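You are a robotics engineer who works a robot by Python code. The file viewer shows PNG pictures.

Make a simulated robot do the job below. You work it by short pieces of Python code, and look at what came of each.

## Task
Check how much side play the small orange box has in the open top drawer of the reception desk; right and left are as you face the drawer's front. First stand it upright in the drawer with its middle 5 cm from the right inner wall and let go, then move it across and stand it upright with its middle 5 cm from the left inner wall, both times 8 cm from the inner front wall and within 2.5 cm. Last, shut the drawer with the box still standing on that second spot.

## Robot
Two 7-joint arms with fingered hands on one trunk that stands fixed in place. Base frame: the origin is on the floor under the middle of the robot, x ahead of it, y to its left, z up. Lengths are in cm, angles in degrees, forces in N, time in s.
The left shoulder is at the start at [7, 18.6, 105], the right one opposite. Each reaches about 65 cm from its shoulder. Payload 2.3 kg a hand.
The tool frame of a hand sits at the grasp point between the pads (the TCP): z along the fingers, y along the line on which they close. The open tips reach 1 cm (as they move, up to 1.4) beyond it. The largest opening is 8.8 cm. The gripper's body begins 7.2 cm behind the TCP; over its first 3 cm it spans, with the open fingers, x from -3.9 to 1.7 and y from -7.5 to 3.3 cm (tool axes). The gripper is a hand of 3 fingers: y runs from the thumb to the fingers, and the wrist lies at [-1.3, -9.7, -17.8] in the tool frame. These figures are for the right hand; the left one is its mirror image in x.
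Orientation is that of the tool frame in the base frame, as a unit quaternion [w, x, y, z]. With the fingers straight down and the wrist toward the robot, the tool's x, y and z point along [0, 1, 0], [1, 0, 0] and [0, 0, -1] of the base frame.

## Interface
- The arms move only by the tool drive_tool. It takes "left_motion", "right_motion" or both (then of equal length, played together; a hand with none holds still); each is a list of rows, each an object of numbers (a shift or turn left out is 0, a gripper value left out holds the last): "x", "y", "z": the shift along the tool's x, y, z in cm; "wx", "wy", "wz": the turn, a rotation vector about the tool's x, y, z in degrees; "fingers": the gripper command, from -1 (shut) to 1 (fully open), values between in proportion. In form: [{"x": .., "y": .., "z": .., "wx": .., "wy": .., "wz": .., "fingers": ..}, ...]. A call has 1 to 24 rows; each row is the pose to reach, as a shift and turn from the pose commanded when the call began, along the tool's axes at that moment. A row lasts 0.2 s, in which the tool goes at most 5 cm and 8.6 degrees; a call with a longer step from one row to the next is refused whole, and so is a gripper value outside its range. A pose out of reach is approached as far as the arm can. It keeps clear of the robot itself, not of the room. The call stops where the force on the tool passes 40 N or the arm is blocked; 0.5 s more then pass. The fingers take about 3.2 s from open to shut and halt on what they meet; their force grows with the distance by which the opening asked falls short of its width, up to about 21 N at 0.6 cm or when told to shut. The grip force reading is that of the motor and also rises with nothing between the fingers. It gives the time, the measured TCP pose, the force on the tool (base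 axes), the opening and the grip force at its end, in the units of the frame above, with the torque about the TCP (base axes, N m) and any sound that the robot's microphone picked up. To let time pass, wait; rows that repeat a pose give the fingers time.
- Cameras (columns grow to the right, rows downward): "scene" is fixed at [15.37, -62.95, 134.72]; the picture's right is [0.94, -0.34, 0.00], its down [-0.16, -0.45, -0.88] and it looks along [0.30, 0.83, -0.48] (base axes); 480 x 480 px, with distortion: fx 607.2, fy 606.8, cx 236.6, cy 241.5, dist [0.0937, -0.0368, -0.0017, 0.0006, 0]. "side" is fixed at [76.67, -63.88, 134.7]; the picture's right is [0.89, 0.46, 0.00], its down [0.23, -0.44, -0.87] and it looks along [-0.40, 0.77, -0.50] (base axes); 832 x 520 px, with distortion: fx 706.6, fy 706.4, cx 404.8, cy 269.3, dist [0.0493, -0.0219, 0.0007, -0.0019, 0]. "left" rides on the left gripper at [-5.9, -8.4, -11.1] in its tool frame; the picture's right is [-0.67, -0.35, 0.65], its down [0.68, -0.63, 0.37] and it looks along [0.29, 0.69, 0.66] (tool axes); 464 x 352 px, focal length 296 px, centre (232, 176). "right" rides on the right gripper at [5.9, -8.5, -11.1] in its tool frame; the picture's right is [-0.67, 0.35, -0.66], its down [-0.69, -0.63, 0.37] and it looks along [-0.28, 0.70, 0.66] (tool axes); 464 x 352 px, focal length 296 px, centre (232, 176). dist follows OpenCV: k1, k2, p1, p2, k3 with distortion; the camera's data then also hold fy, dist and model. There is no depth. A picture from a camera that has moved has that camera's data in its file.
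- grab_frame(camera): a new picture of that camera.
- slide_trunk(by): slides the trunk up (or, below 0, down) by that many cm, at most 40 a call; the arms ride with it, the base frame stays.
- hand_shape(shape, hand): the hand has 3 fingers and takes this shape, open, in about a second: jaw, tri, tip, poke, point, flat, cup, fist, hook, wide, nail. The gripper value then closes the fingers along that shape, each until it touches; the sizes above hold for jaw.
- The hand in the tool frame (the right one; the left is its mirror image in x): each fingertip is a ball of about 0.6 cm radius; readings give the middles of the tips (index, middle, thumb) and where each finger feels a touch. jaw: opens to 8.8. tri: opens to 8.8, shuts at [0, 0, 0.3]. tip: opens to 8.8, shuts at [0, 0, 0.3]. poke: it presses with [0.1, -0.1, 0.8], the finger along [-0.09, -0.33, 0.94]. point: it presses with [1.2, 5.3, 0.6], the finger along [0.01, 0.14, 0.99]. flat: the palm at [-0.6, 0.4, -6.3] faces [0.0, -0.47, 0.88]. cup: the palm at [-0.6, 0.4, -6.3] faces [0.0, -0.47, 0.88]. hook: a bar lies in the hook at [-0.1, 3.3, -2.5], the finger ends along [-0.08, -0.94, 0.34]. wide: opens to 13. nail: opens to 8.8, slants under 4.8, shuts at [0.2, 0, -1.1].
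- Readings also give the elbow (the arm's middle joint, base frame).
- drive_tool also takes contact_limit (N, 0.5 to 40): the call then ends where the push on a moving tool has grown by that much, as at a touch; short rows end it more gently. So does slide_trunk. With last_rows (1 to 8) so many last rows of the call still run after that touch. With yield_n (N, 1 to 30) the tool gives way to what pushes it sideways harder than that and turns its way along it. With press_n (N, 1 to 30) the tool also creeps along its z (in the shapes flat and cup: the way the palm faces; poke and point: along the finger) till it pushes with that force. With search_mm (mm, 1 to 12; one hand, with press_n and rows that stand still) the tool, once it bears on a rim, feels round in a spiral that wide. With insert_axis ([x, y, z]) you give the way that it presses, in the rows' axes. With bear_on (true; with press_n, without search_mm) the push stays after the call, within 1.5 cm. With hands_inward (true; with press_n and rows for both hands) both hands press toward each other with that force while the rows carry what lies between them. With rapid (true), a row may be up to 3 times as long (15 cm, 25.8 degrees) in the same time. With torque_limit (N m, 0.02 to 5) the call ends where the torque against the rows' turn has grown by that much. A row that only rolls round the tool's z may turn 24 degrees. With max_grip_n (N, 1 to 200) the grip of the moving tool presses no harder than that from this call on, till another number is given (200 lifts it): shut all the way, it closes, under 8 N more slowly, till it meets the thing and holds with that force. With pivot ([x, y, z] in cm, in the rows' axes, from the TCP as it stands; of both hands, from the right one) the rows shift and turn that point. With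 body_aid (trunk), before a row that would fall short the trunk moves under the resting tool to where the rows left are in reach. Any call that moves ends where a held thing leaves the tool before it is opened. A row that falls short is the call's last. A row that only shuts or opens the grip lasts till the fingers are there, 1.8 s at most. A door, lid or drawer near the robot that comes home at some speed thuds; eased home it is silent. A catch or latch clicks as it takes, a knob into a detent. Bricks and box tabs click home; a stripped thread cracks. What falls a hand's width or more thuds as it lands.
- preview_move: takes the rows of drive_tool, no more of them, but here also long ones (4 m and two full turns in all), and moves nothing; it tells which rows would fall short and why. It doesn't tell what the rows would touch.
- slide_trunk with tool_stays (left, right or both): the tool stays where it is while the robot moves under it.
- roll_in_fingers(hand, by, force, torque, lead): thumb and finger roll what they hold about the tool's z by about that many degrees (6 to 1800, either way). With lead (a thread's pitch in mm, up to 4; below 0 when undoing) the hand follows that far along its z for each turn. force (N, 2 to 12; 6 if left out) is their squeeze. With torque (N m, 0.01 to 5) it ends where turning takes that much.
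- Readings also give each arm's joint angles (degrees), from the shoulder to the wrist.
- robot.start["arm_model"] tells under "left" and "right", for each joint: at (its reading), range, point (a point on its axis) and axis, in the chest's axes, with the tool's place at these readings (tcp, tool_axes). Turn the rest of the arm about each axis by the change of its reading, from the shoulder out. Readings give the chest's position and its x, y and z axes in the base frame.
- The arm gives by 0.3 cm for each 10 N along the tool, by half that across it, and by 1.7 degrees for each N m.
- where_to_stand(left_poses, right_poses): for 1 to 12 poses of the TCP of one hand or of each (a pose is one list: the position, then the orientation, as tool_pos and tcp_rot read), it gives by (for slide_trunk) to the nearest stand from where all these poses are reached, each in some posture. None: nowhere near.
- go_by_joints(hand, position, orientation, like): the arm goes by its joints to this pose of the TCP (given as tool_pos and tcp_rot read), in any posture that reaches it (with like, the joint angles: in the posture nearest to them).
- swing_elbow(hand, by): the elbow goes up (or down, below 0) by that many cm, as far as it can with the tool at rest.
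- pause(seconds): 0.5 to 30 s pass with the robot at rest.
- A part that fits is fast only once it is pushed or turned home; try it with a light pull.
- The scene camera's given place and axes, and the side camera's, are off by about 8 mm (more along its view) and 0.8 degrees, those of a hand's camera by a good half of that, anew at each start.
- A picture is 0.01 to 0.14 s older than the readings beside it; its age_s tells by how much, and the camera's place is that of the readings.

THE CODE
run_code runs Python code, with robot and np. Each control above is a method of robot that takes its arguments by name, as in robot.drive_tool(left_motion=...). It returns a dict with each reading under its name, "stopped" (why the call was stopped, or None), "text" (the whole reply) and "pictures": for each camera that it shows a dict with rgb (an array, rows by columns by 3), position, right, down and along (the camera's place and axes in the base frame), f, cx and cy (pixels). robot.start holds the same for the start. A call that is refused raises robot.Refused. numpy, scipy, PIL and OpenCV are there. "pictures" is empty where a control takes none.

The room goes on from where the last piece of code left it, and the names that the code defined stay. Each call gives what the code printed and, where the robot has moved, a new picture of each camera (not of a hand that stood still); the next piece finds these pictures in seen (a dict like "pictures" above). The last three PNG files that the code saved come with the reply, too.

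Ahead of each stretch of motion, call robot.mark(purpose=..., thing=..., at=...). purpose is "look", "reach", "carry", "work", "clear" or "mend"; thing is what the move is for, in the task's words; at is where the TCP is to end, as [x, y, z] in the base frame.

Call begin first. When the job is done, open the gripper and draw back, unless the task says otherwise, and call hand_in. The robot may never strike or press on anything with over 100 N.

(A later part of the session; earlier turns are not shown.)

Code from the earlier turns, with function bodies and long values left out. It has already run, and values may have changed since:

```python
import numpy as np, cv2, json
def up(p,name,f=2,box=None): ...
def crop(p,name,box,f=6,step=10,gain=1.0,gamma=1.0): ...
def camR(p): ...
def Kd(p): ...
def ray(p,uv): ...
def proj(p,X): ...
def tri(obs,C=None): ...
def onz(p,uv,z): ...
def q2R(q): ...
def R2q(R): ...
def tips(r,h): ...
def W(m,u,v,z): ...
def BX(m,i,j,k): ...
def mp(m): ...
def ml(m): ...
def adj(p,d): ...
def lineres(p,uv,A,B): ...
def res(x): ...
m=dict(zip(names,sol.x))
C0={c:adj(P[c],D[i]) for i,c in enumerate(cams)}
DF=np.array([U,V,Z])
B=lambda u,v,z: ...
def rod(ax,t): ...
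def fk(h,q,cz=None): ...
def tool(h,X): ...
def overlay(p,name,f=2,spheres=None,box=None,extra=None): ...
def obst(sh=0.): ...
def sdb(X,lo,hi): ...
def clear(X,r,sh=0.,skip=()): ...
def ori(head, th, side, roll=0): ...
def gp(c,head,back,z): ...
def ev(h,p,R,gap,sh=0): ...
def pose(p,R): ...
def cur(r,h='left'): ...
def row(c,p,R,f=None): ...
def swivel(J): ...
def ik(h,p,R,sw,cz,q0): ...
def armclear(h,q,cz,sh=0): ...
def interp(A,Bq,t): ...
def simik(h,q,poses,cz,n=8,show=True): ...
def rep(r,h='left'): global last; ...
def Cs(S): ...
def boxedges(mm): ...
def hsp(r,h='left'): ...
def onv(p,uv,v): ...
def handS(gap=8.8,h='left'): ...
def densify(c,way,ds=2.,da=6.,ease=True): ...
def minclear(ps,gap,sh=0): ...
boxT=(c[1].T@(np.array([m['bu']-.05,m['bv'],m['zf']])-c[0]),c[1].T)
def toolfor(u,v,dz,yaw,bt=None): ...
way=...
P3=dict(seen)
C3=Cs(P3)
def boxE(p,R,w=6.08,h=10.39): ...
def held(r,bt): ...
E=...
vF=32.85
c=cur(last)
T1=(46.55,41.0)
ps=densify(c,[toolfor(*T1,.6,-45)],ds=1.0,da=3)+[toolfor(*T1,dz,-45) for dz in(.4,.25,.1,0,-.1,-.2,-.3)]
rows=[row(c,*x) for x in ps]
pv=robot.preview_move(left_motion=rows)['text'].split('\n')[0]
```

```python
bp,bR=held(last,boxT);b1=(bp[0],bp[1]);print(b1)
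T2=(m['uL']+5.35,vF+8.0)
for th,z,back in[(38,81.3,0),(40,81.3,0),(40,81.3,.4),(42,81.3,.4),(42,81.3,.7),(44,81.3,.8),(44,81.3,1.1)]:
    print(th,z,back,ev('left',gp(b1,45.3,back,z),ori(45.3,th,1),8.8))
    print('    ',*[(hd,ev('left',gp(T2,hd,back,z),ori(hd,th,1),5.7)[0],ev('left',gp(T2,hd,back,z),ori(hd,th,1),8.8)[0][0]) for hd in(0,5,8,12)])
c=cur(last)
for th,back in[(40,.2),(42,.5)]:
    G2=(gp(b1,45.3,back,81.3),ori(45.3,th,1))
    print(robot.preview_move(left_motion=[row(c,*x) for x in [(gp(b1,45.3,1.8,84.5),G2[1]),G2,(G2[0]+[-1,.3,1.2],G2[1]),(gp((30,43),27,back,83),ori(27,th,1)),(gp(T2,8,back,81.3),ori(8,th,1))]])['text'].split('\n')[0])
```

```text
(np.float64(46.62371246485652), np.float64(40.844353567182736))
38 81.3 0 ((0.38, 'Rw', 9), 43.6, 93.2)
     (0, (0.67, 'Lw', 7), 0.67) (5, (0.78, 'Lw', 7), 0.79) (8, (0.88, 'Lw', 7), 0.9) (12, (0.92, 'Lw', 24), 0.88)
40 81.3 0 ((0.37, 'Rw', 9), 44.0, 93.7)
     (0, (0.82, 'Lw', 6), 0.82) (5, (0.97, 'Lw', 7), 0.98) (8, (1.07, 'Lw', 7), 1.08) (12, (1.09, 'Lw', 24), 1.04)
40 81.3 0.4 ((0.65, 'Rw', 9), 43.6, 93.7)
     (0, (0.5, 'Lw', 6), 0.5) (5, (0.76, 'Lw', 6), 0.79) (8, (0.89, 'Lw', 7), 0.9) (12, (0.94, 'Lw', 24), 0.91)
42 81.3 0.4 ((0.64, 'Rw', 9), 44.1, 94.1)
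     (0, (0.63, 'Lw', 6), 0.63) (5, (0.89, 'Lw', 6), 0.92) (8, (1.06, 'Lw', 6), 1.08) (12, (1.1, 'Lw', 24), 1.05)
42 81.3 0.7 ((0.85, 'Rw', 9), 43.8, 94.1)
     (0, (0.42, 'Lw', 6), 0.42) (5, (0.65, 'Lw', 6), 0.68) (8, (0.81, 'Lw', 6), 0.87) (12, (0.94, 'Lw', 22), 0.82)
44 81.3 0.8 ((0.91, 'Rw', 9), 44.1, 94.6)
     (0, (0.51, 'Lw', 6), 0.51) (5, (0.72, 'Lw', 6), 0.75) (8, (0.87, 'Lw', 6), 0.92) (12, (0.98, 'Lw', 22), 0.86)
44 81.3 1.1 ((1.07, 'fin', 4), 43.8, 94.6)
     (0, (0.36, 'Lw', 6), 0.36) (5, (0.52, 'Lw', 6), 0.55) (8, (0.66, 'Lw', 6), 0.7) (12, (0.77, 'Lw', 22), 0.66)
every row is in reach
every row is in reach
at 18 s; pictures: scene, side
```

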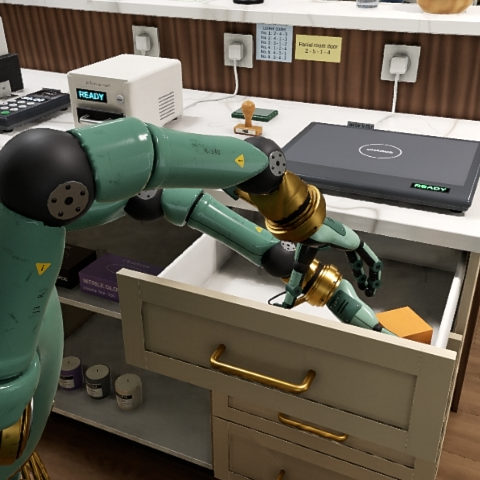

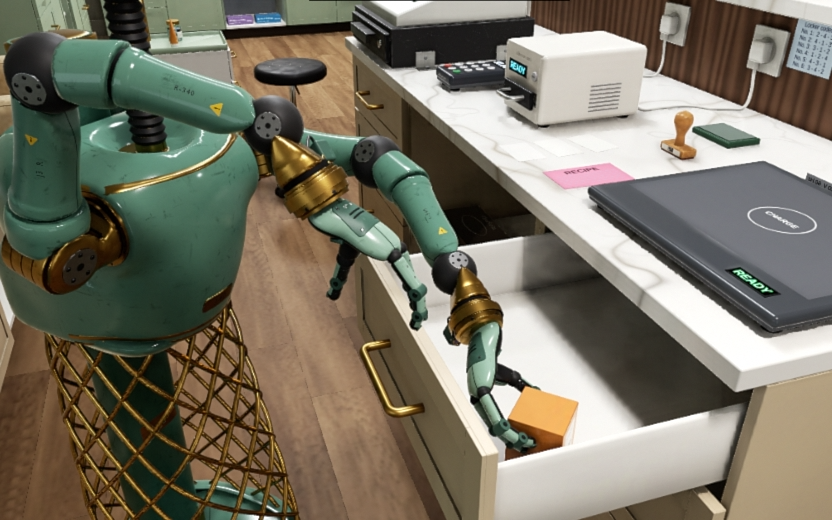

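```python
c=cur(last)
G2=(gp(b1,45.3,.45,81.3),ori(45.3,40.5,1))
OFF=(gp(b1,45.3,2.0,84.5),G2[1])
ps=densify(c,[OFF],ds=1.2,da=3);print(minclear(ps,8.2))
robot.mark(purpose='clear',thing='small orange box on the spot by the right inner wall',at=pose(*OFF)[:3])
r=robot.drive_tool(left_motion=[{'fingers':.86}]+[row(c,*x) for x in ps]);rep(r)
P4=None
```

```text
(0.91, 'fin', 7)
stopped None t 21.5 uvz [45.16 39.51 84.34] head 45.5 pitch 40.2 roll -0.3
 q [115.2, -9.2, 23.1, 52.3, -133.7, 16.7, 42.9] elbow [ 10.04  29.74 104.19] chest [0.49, -0.11, 96.5] F [0.2, -0.4, 0.5] gap 8.11 grip 0.1
   left joints allow a turn about the tool's z of: [20.0, -10.0]
at 21 s; pictures: scene, left, side
```

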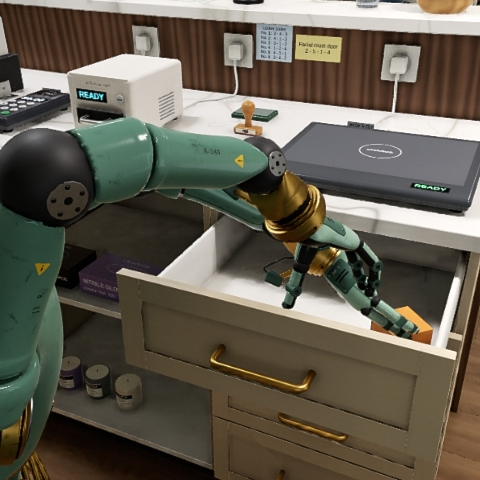

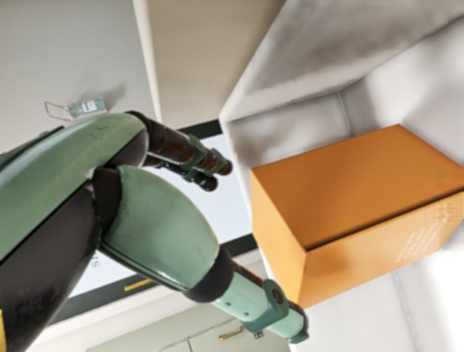

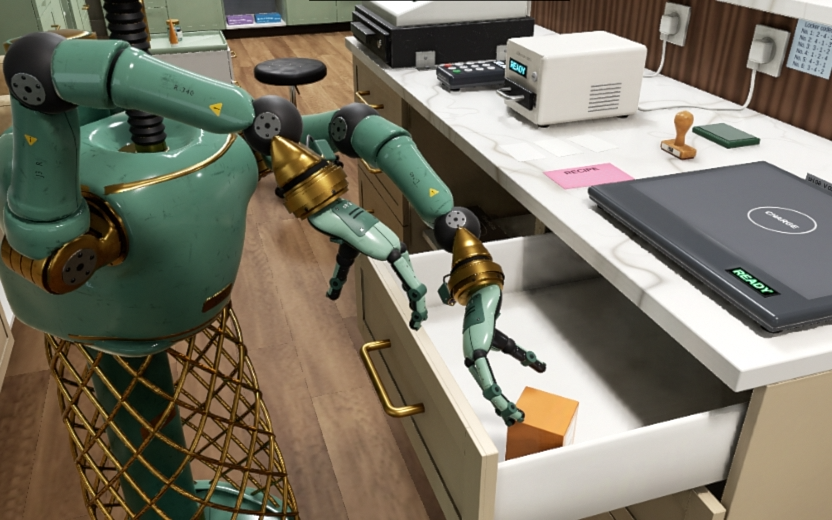

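```python
P4=dict(seen);r4=last;C4=Cs(P4)
E=boxE(np.array([*b1,m['zf']]),rod([0,0,1],np.radians(-44.7)))
E+=[(B(40,vF,m['zf']),B(m['uR'],vF,m['zf'])),(B(m['uR'],vF,m['zf']),B(m['uR'],vF,m['zw']))]
overlay(C4['left'],'a.png',3,extra=E)
overlay(C4['side'],'b.png',7,box=(460,340,620,490),extra=E[:12])
c=cur(last)
print(robot.preview_move(left_motion=[row(c,*x) for x in [G2,(G2[0]+[-1,.3,1.2],G2[1]),(gp((30,43),27,.4,83),ori(27,40.5,1)),(gp(T2,9,.4,81.3),ori(9,40.5,1))]])['text'].split('\n')[0])
```

```text
every row is in reach
at 21 s; pictures: scene, side, a.png, b.png
```

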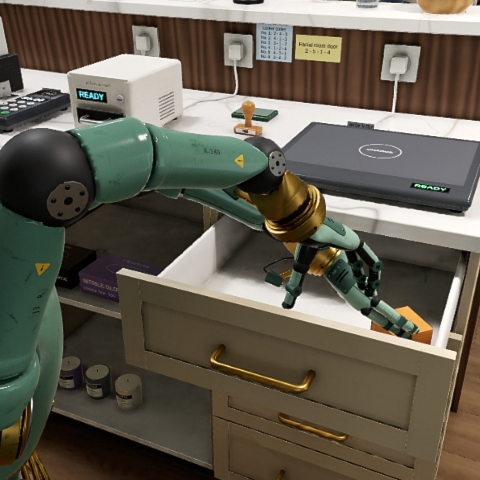

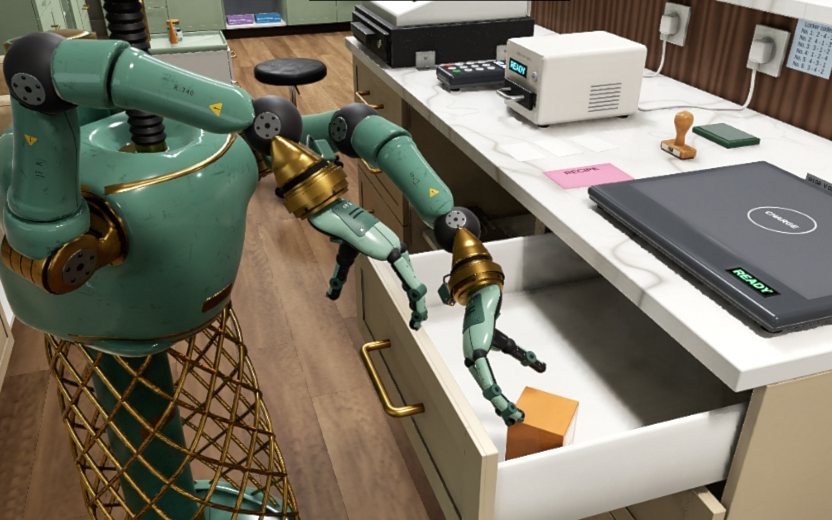

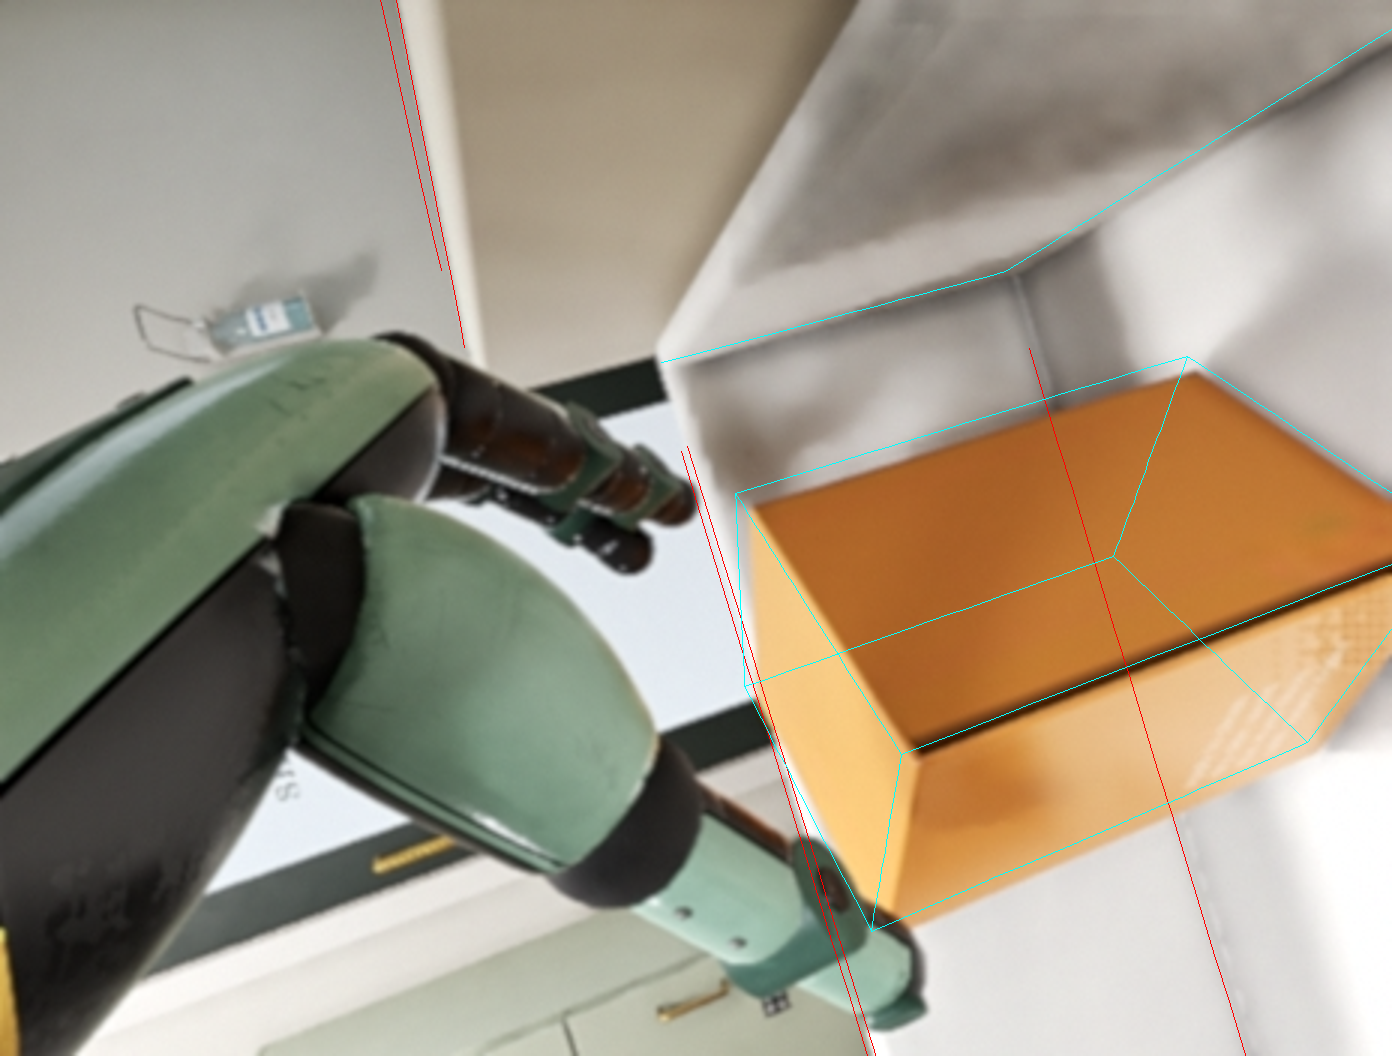

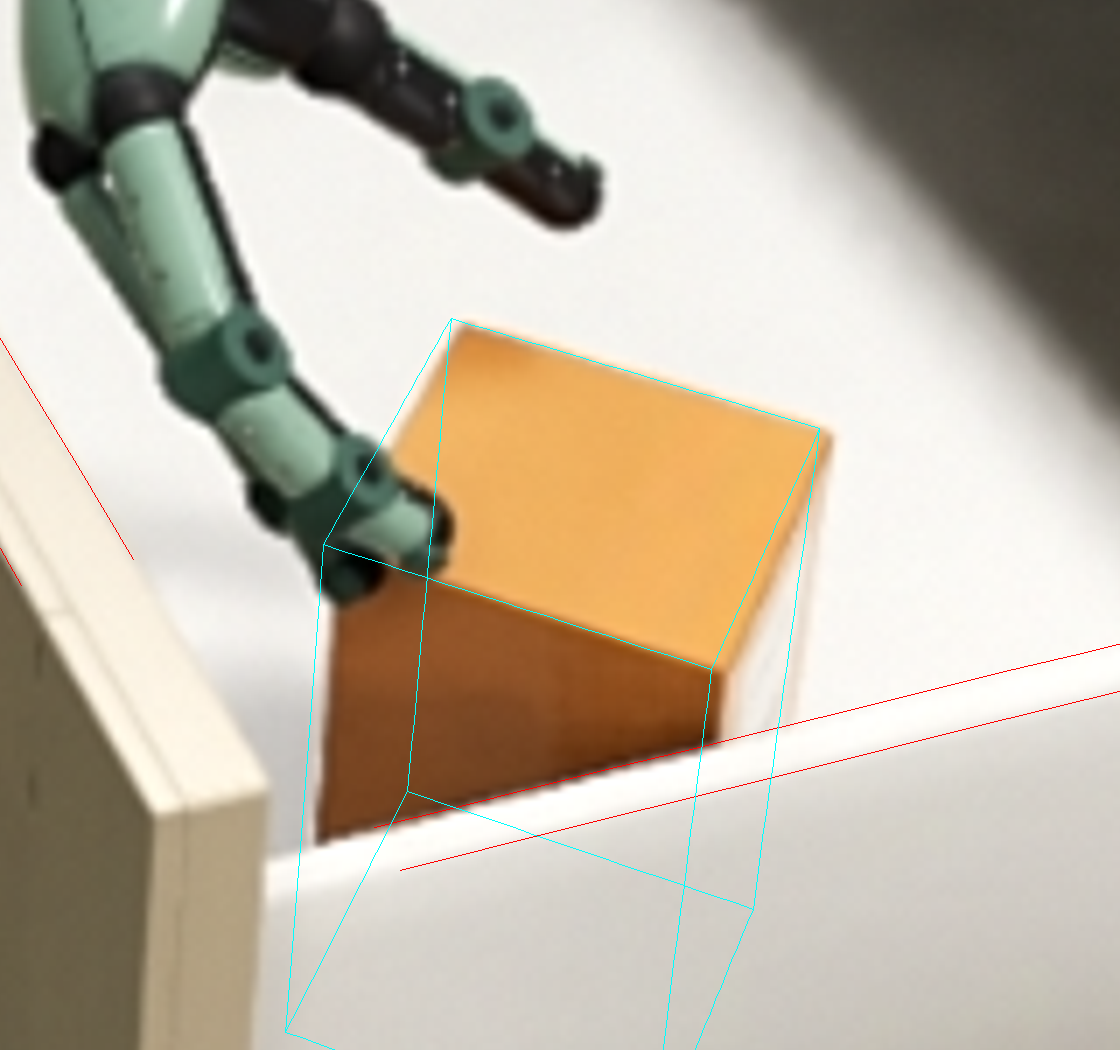

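```python
b1=(46.62,41.02)
c=cur(last)
G2=(gp(b1,45.3,.5,81.2),ori(45.3,40.5,1))
ps=densify(c,[G2],ds=1.0,da=3);print(minclear(ps,8.2))
robot.mark(purpose='reach',thing='small orange box',at=pose(*G2)[:3])
r=robot.drive_tool(left_motion=[row(c,*x) for x in ps],contact_limit=4);rep(r)
if r['stopped'] is None and np.linalg.norm(cur(r)[0]-G2[0])<.5:
    r=robot.drive_tool(left_motion=[{'fingers':-1}],max_grip_n=10);rep(r)
```

```text
(0.94, 'Rw', 9)
stopped None t 23.9 uvz [46.12 40.85 81.2 ] head 45.1 pitch 40.5 roll 0.0
 q [104.1, -12.3, 17.7, 36.8, -134.3, 22.1, 45.8] elbow [ 11.35  29.81 100.04] chest [0.47, 0.06, 96.43] F [-0.5, 0.3, 0.1] gap 8.03 grip 0.1
   left joints allow a turn about the tool's z of: [0.0, -10.0]
stopped None t 26.3 uvz [46.   40.77 81.24] head 45.2 pitch 40.4 roll 0.0
 q [104.6, -12.3, 18.0, 37.6, -134.1, 21.5, 45.4] elbow [ 11.33  29.67 100.04] chest [0.49, 0.09, 96.43] F [0.6, 0.0, 0.2] gap 5.55 grip 9.8
   left_touch: [[-0.46, 3.03, 0.32], [0.92, 3.08, 0.26], [0.01, -2.98, 0.29]]
   left joints allow a turn about the tool's z of: [0.0, -10.0]
at 26 s; pictures: scene, left, side
```

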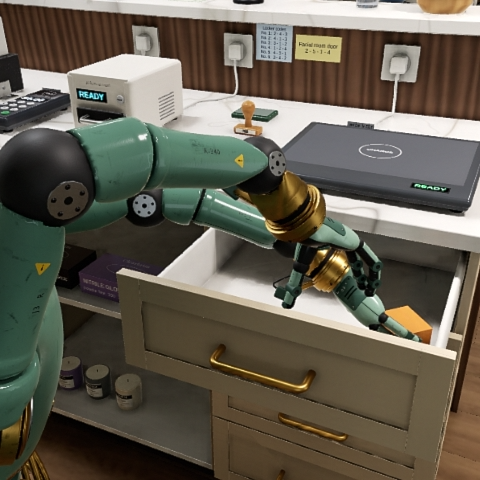

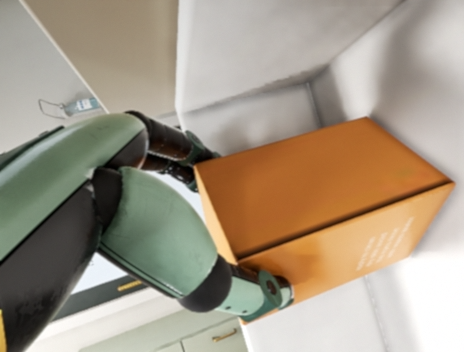

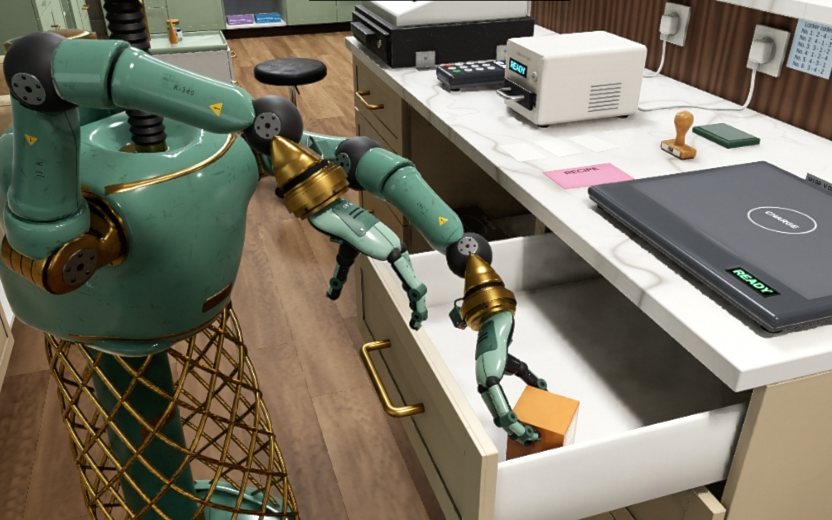

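```python
P5=dict(seen);r5=last
c=cur(last)
Rb=rod([0,0,1],np.radians(-44.8))
bt0=c[1].T@(np.array([*b1,m['zf']])-c[0]);print(bt0);bt0[1]=0.04
boxT2=(bt0,c[1].T@Rb)
T2=(m['uL']+5.3,vF+8.1)
tf=lambda *a:toolfor(*a,bt=boxT2)
way=[tf(45.3,41.6,1.4,-45.5),tf(40,42.5,2.7,-51),tf(25,42.2,2.9,-70),tf(15,41.2,2.4,-80),tf(*T2,1.4,-81)]
ps=densify(c,way,ds=2.4,da=5)
print(len(ps),[ev('left',*x,5.7)[0][0] for x in ps])
rows=[row(c,*x) for x in ps]
pv=robot.preview_move(left_motion=rows+[row(c,*tf(*T2,-.2,-81))])['text'].split('\n')[0];print(pv)
if pv.startswith('every'):
    robot.mark(purpose='carry',thing='small orange box to the spot by the left inner wall',at=pose(*tf(*T2,0,-81))[:3])
    r=robot.drive_tool(left_motion=rows);rep(r);print(held(r,boxT2)[0])
    C6=Cs(r['pictures']) if r['pictures'] else None
```

```text
[-6.35  0.26  6.2 ]
18 [2.46, 2.77, 3.12, 3.53, 3.91, 4.04, 4.18, 4.34, 4.37, 4.17, 3.37, 3.08, 3.07, 3.68, 3.9, 3.78, 2.82, 1.76]
every row is in reach
stopped None t 31.0 uvz [13.02 40.94 82.66] head 8.4 pitch 40.2 roll 0.5
 q [147.3, 36.8, -13.0, 103.3, -142.6, 63.2, -18.5] elbow [ -9.82  36.43 110.31] chest [0.55, 0.18, 96.57] F [0.3, -0.1, -0.1] gap 5.49 grip 9.7
   left_touch: [[-0.46, 3.06, 0.25], [0.89, 3.07, 0.29], [0.02, -3.04, 0.16]]
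   left joints allow a turn about the tool's z of: [140.0, -120.0]
[13.67 40.92 73.81]
at 31 s; pictures: scene, left, side
```

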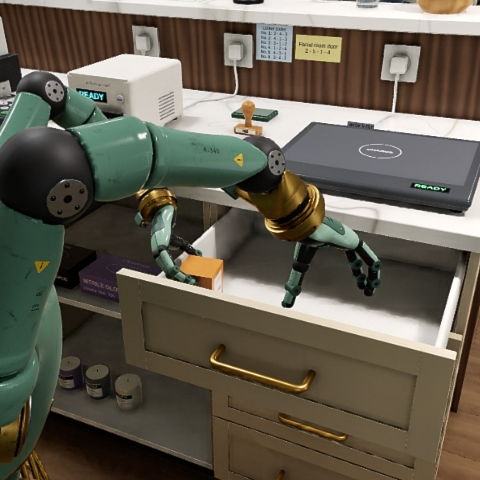

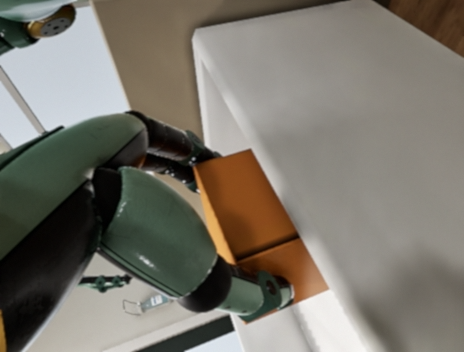

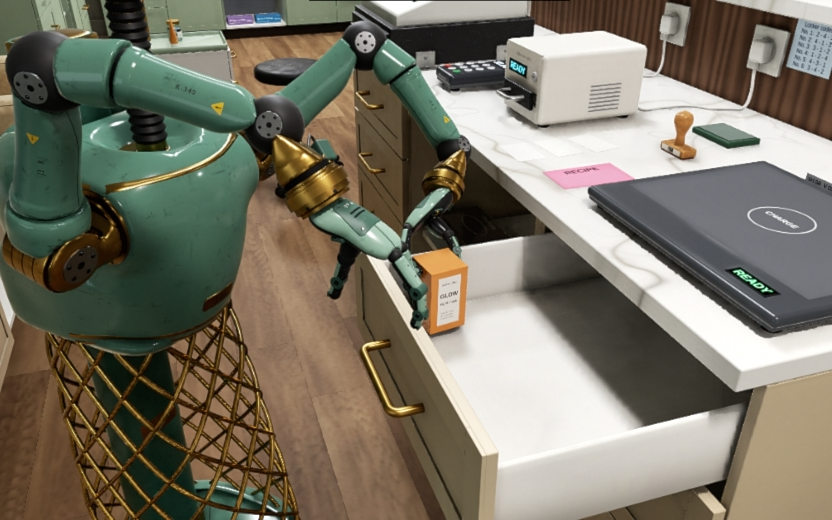

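```python
P6=dict(seen);r6=last;C6=Cs(P6)
E=boxE(*held(last,boxT2))
E2=[(B(m['uL'],vF,m['zw']),B(30,vF,m['zw'])),(B(m['uL'],vF,m['zf']),B(m['uL'],vF,m['zw'])),(B(m['uL']-1,m['v1'],72),B(m['uL']-1,m['v1'],m['zw']))]
overlay(C6['left'],'a.png',3,extra=E+E2)
overlay(C6['side'],'b.png',7,box=(370,190,510,350),extra=E)
overlay(C6['scene'],'c.png',8,hsp(last),box=(125,180,255,310),extra=E)
```

```text
at 31 s; pictures: a.png, b.png, c.png
```

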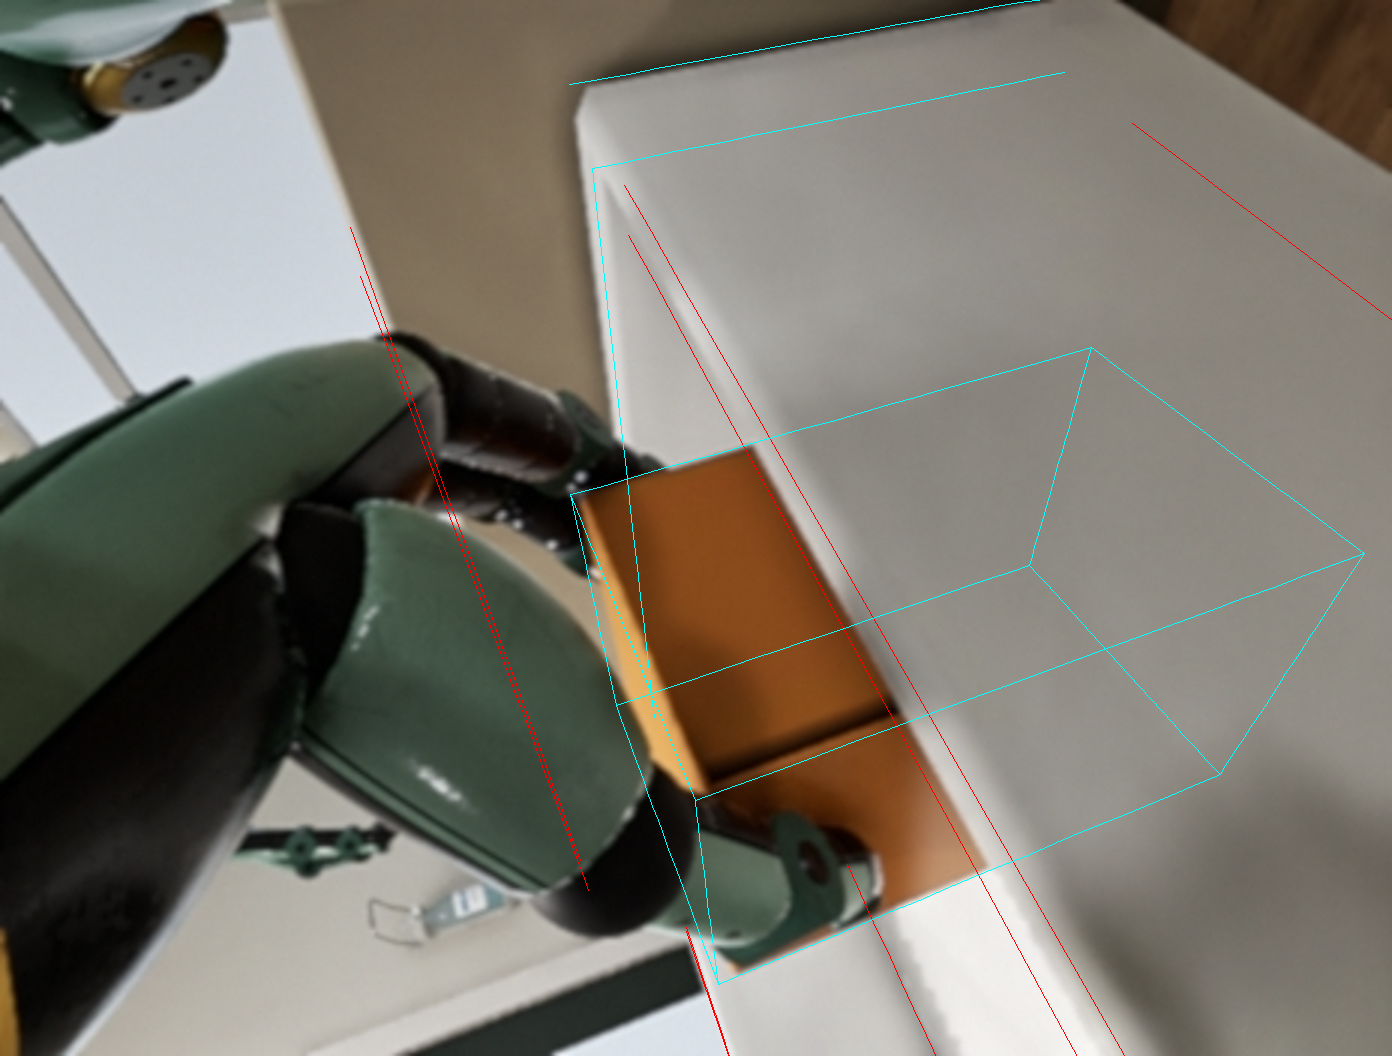

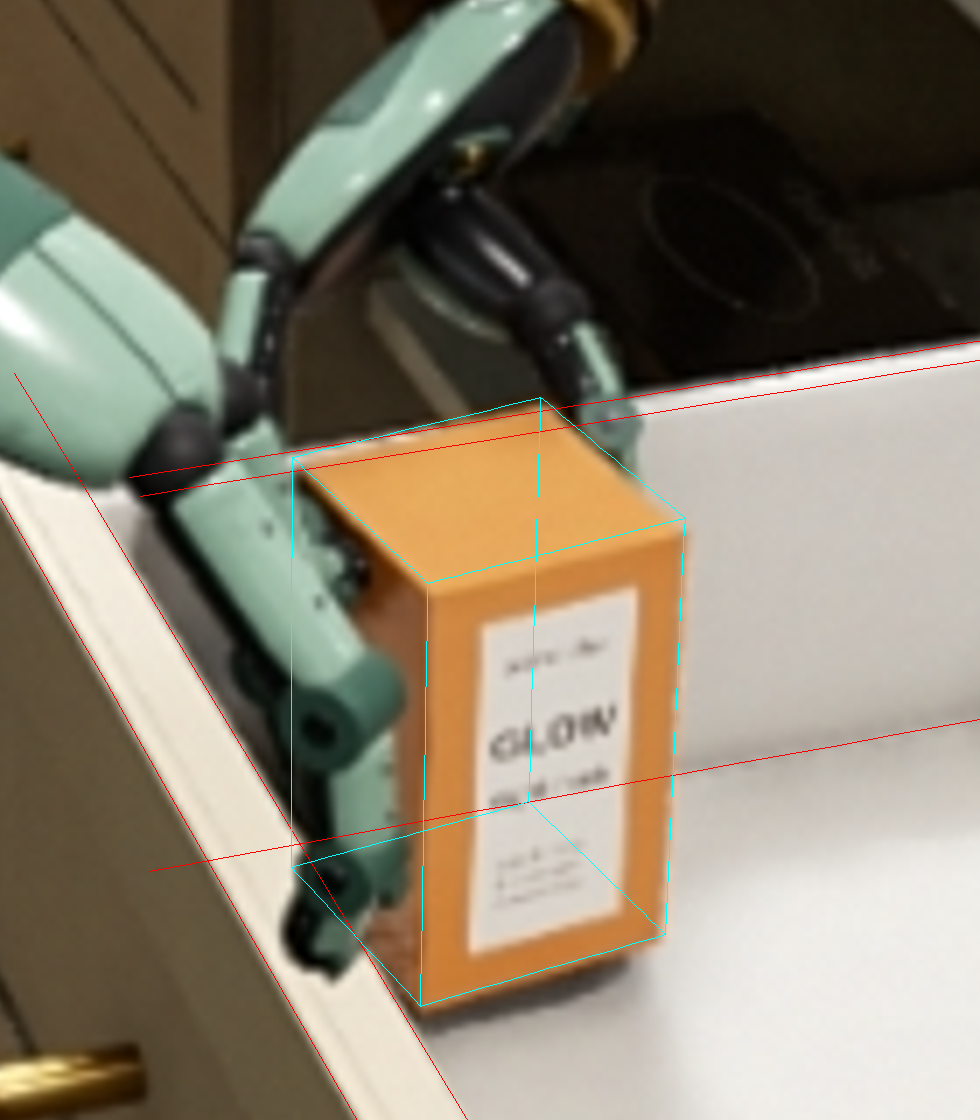

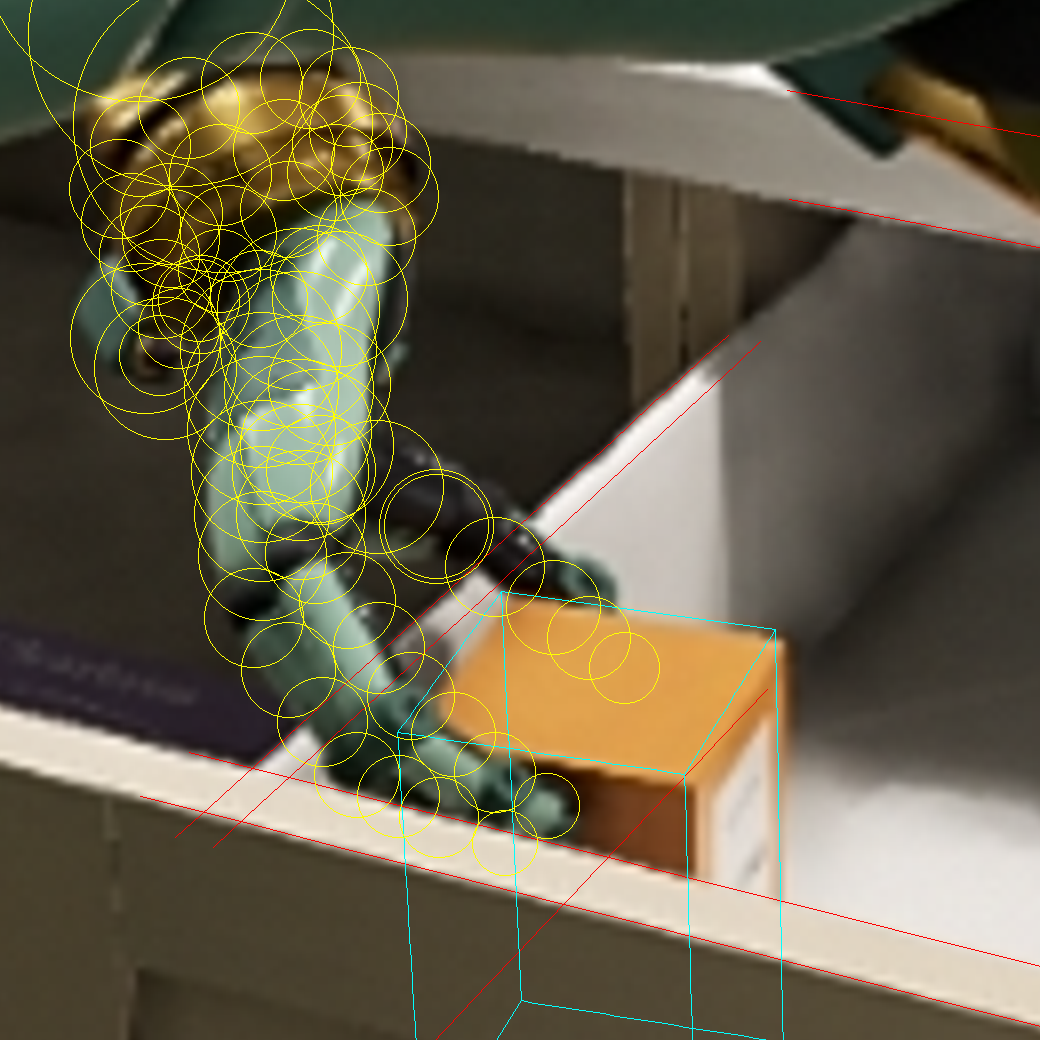

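```python
c=cur(last)
T2=(13.35,40.9)
ps=[tf(13.5,40.9,1.05,-81.3),tf(*T2,.65,-81)]+[tf(*T2,dz,-81) for dz in(.4,.25,.1,0,-.1,-.2,-.3)]
print([ev('left',*x,5.7)[0][0] for x in ps])
r=robot.drive_tool(left_motion=[row(c,*x) for x in ps],contact_limit=2.5);rep(r);print(held(r,boxT2)[0],r['left_wrist_torque'])
```

```text
[1.48, 1.09, 0.91, 0.81, 0.72, 0.66, 0.61, 0.56, 0.48]
stopped stopped in row 8 (left hand): the force on the tool changed by as much as was asked; the commanded pose now lies on the row's line, as far along as the tool got t 33.1 uvz [12.71 40.72 81.18] head 8.6 pitch 40.4 roll 0.1
 q [145.1, 37.8, -12.9, 103.6, -142.6, 61.8, -20.9] elbow [-10.    36.53 109.82] chest [0.51, 0.18, 96.57] F [-0.3, 0.2, 0.2] gap 5.49 grip 9.6
   left_touch: [[-0.54, 3.08, 0.23], [1.03, 3.09, 0.33], [0.12, -3.05, 0.25]]
   left joints allow a turn about the tool's z of: [130.0, -120.0]
   stopped in row 8 (left hand): the force on the tool changed by as much as was asked; the commanded pose now lies on the row's line, as far along as the tool got
[13.31 40.75 72.33] [-0.05, 0.0, 0.01]
at 33 s; pictures: scene, left, side
```

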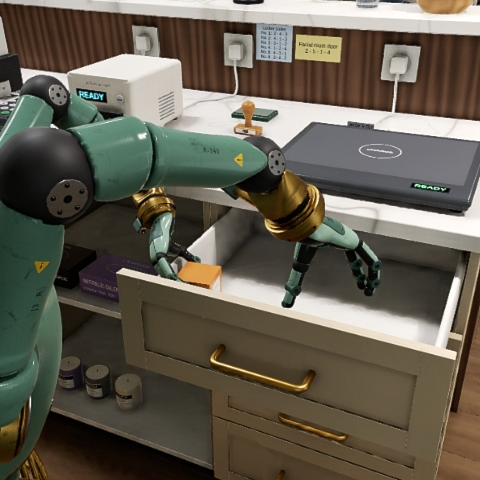

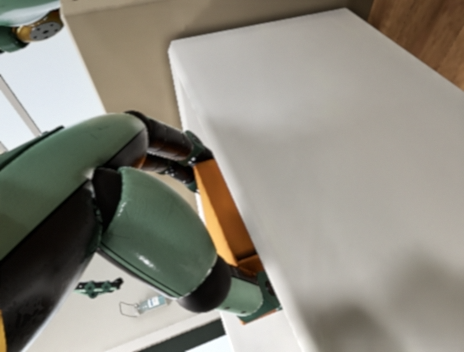

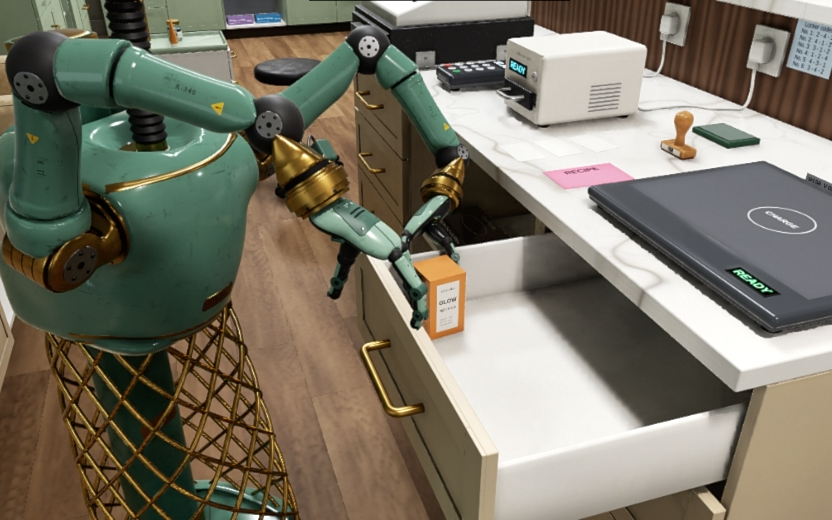

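```python
b2=held(last,boxT2)
print('recess',onv(C0['scene'],(141.5,300.5),m['v0']),onv(C0['scene'],(417,375),m['v0']),onv(C0['scene'],(144.5,350.5),m['v0']),'bar',DF@onz(C0['scene'],(258,376.5),m['hz']))
c=cur(last);q0=last['left_joint angles']
def plan(u,hd,th,hd2,th2,zc=80.5):
    return [(np.array([u-7,37,90.5]),ori(hd-35,42,1)),(np.array([u-1,28,90.]),ori(hd-10,th,1)),(np.array([u,25.8,86.]),ori(hd,th,1)),(np.array([u,27.6,zc+.6]),ori(hd,th,1))],[(np.array([u,29.3,zc]),ori(hd,th,1)),(np.array([u,59.5,zc]),ori(hd2,th2,1))]
for dz in(8,):
  for u,hd,th,hd2,th2 in[(28,65,42,65,42),(28,72,42,72,42),(28,72,50,80,40),(26,70,45,70,45),(30,68,42,75,40),(19,75,45,75,45)]:
    A,Bq=plan(u,hd,th,hd2,th2);st=(c[0]+[0,0,8],c[1])
    ps=densify(st,A,2.5,7)
    pv=robot.preview_move(left_motion=[row(c,p-[0,0,dz],R) for p,R in [st]+A+Bq])['text'].split('\n')[0]
    print(dz,u,hd,th,minclear(ps,5),ev('left',*Bq[1],0,29.9),pv)
    q=simik('left',q0,A+Bq[:1],96.5+dz,2,False);print('   ',q.round(0),armclear('left',q,96.5+dz),end=' ')
    q=simik('left',q,Bq[1:],96.5+dz,4,False);print(q.round(0))
```

```text
recess [ 9.55 30.07 82.68] [50.77 30.07 82.82] [ 9.26 30.07 72.98] bar [30.45 26.57 77.91]
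8 28 65 42 (0.27, 'front', 18) ((-0.67, 'front', 9), 40.8, 93.3) left hand would fall short: row 6, 7 (row 6: joint 5 at its end (1 is at the shoulder); short by 1.8 cm and 0.0 degrees; another posture of the arm reaches the last pose; with body_aid the robot looks for a place from which the rows are in reach)
    [  91.   18.   58.  123. -171.  -70.   49.] (6.89, 'front', 16) [  88.   30.   53.   46. -175.   14.   43.]
8 28 72 42 (0.62, 'front', 18) ((-0.78, 'front', 9), 40.0, 93.3) left hand would fall short: row 7 (row 7: joint 5 at its end (1 is at the shoulder); short by 26.0 cm and 1.0 degrees; another posture of the arm reaches the last pose; with body_aid the robot looks for a place from which the rows are in reach)
    [  78.   19.   71.  120. -171.  -81.   38.] (6.21, 'front', 13) [  92.   27.   43.   52. -141.    4.   21.]
8 28 72 50 (0.64, 'front', 18) ((-0.87, 'front', 9), 39.1, 92.9) every row is in reach
    [  84.   21.   70.  120. -161.  -72.   42.] (7.65, 'front', 14) [  88.   30.   58.   58. -149.  -13.   21.]
8 26 70 45 (0.53, 'front', 18) ((-0.77, 'front', 9), 39.8, 94.0) left hand would fall short: row 7 (row 7: joint 5 at its end (1 is at the shoulder); short by 29.9 cm and 0.0 degrees; another posture of the arm reaches the last pose; with body_aid the robot looks for a place from which the rows are in reach)
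    [  89.   20.   60.  127. -168.  -76.   50.] (7.55, 'front', 16) [  95.   32.   42.   55. -160.    9.   38.]
8 30 68 42 (0.42, 'front', 18) ((-0.81, 'front', 9), 40.6, 92.9) left hand would fall short: row 7 (row 7: joint 5 at its end (1 is at the shoulder); short by 28.3 cm and 6.0 degrees; another posture of the arm reaches the last pose; with body_aid the robot looks for a place from which the rows are in reach)
    [131. -41.  17. 116.  14.  50. -50.] (7.5, 'front', 17) [ 96.  10.  10.  47. -71.  15. -15.]
8 19 75 45 (0.78, 'front', 18) ((-0.84, 'front', 9), 35.8, 94.0) left hand would fall short: row 3, 4, 5, 6, 7 (row 3: joint 1, 4 at its end (1 is at the shoulder); short by 10.3 cm and 24.0 degrees; another posture of the arm reaches the last pose; with body_aid the robot looks for a place from which the rows are in reach)
    [ 213.  144.  -74.  143. -189.  -90.    6.] (4.69, 'front', 13) [ 243.  125.  -74.   77. -110.  -24.  -50.]
at 33 s; pictures: scene, side
```

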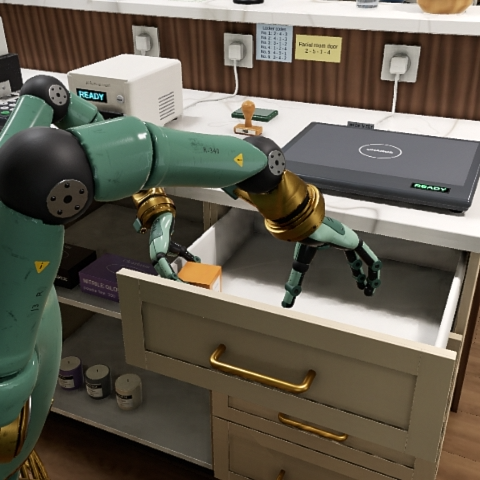

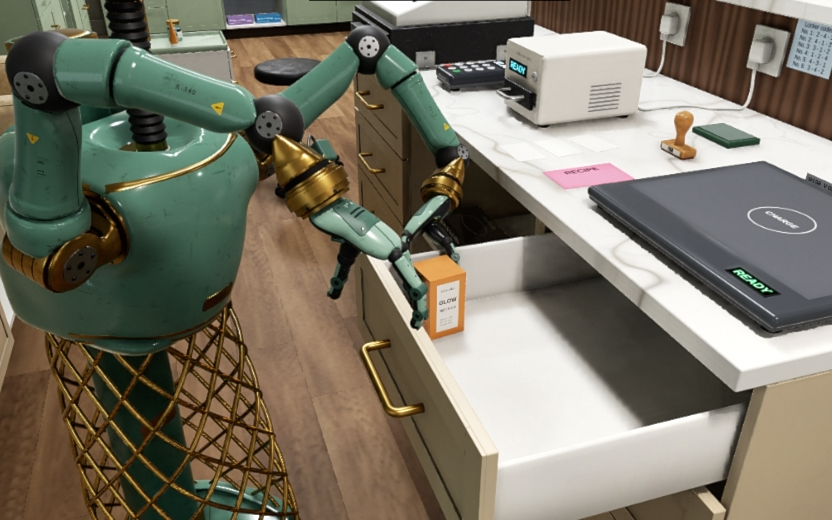

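```python
for dz in(8,13):
  for u,hd,th,hd2,th2 in[(28,72,46,80,38),(28,80,45,85,38),(28,80,40,85,35),(30,80,48,85,38),(28,85,45,90,35),(26,80,45,85,38),(26,75,50,85,38)]:
    A,Bq=plan(u,hd,th,hd2,th2);st=(c[0]+[0,0,dz],c[1])
    ps=densify(st,A,2.5,7)
    pv=robot.preview_move(left_motion=[row(c,p-[0,0,dz],R) for p,R in [st]+A+Bq])['text'].split('\n')[0][:120]
    print(dz,u,hd,th,hd2,th2,minclear(ps[:-3],5),pv)
    q=simik('left',q0,A+Bq[:1],96.5+dz,2,False);print('   ',q.round(0),armclear('left',q,96.5+dz),end=' ')
    q=simik('left',q,Bq[1:],96.5+dz,4,False);print(q.round(0))
```

```text
8 28 72 46 80 38 (1.59, 'front', 18) left hand would fall short: row 7 (row 7: joint 5 at its end (1 is at the shoulder); short by 24.9 cm and 9.0 degrees; a
    [  81.   20.   71.  120. -166.  -77.   40.] (7.02, 'front', 14) [  86.   31.   62.   59. -157.  -15.   23.]
8 28 80 45 85 38 (1.86, 'front', 18) left hand would fall short: row 7 (row 7: joint 5 at its end (1 is at the shoulder); short by 14.2 cm and 4.0 degrees; a
    [  90.   10.   62.  117. -159.  -83.   56.] (8.61, 'front', 14) [  90.   27.   51.   60. -161.  -20.   40.]
8 28 80 40 85 35 (1.86, 'front', 18) left hand would fall short: row 7 (row 7: joint 5 at its end (1 is at the shoulder); short by 17.2 cm and 4.0 degrees; a
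    [  87.    8.   61.  117. -163.  -88.   54.] (8.03, 'front', 13) [  89.   27.   52.   61. -169.  -23.   44.]
8 30 80 48 85 38 (1.86, 'front', 18) every row is in reach
    [  87.   10.   67.  111. -157.  -78.   50.] (8.49, 'front', 14) [  87.   22.   56.   51. -152.  -18.   29.]
8 28 85 45 90 35 (2.01, 'front', 18) every row is in reach
    [  89.    7.   63.  115. -156.  -87.   58.] (8.91, 'front', 13) [  89.   25.   53.   61. -163.  -29.   43.]
8 26 80 45 85 38 (1.86, 'front', 18) left hand would fall short: row 7 (row 7: joint 5 at its end (1 is at the shoulder); short by 19.6 cm and 6.0 degrees; a
    [  92.   12.   59.  123. -160.  -85.   60.] (8.72, 'front', 14) [  93.   31.   48.   67. -168.  -22.   47.]
8 26 75 50 85 38 (1.79, 'front', 18) every row is in reach
    [  93.   18.   60.  125. -160.  -75.   56.] (8.36, 'front', 16) [  92.   32.   51.   67. -166.  -22.   43.]
13 28 72 46 80 38 (1.59, 'front', 18) every row is in reach
    [  61.   22.   79.  113. -179.  -73.   31.] (6.36, 'front', 11) [  72.   27.   75.   46. -165.  -11.   20.]
13 28 80 45 85 38 (1.86, 'front', 18) every row is in reach
    [  55.   17.   85.  109. -183.  -83.   29.] (4.78, 'front', 10) [  69.   26.   84.   47. -164.  -18.   14.]
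13 28 80 40 85 35 (1.86, 'front', 18) every row is in reach
    [  52.   15.   84.  108. -189.  -85.   27.] (3.87, 'front', 10) [  66.   26.   86.   48. -174.  -20.   19.]
13 30 80 48 85 38 (1.86, 'front', 18) left hand would fall short: row 7 (row 7: joint 5 at its end (1 is at the shoulder); short by 18.7 cm and 7.0 degrees; a
    [  60.   14.   83.  104. -176.  -78.   32.] (6.12, 'front', 11) [  71.   17.   77.   34. -156.  -13.   13.]
13 28 85 45 90 35 (2.01, 'front', 18) every row is in reach
    [  68.   11.   72.  107. -174.  -87.   46.] (7.35, 'front', 11) [  73.   22.   69.   47. -174.  -25.   37.]
13 26 80 45 85 38 (1.86, 'front', 18) every row is in reach
    [  65.   18.   72.  115. -179.  -85.   42.] (6.91, 'front', 12) [  74.   31.   70.   56. -174.  -20.   34.]
13 26 75 50 85 38 (1.79, 'front', 18) every row is in reach
    [  65.   24.   76.  118. -176.  -76.   37.] (7.29, 'front', 13) [  72.   31.   75.   56. -171.  -20.   28.]
at 33 s; pictures: scene, side
```

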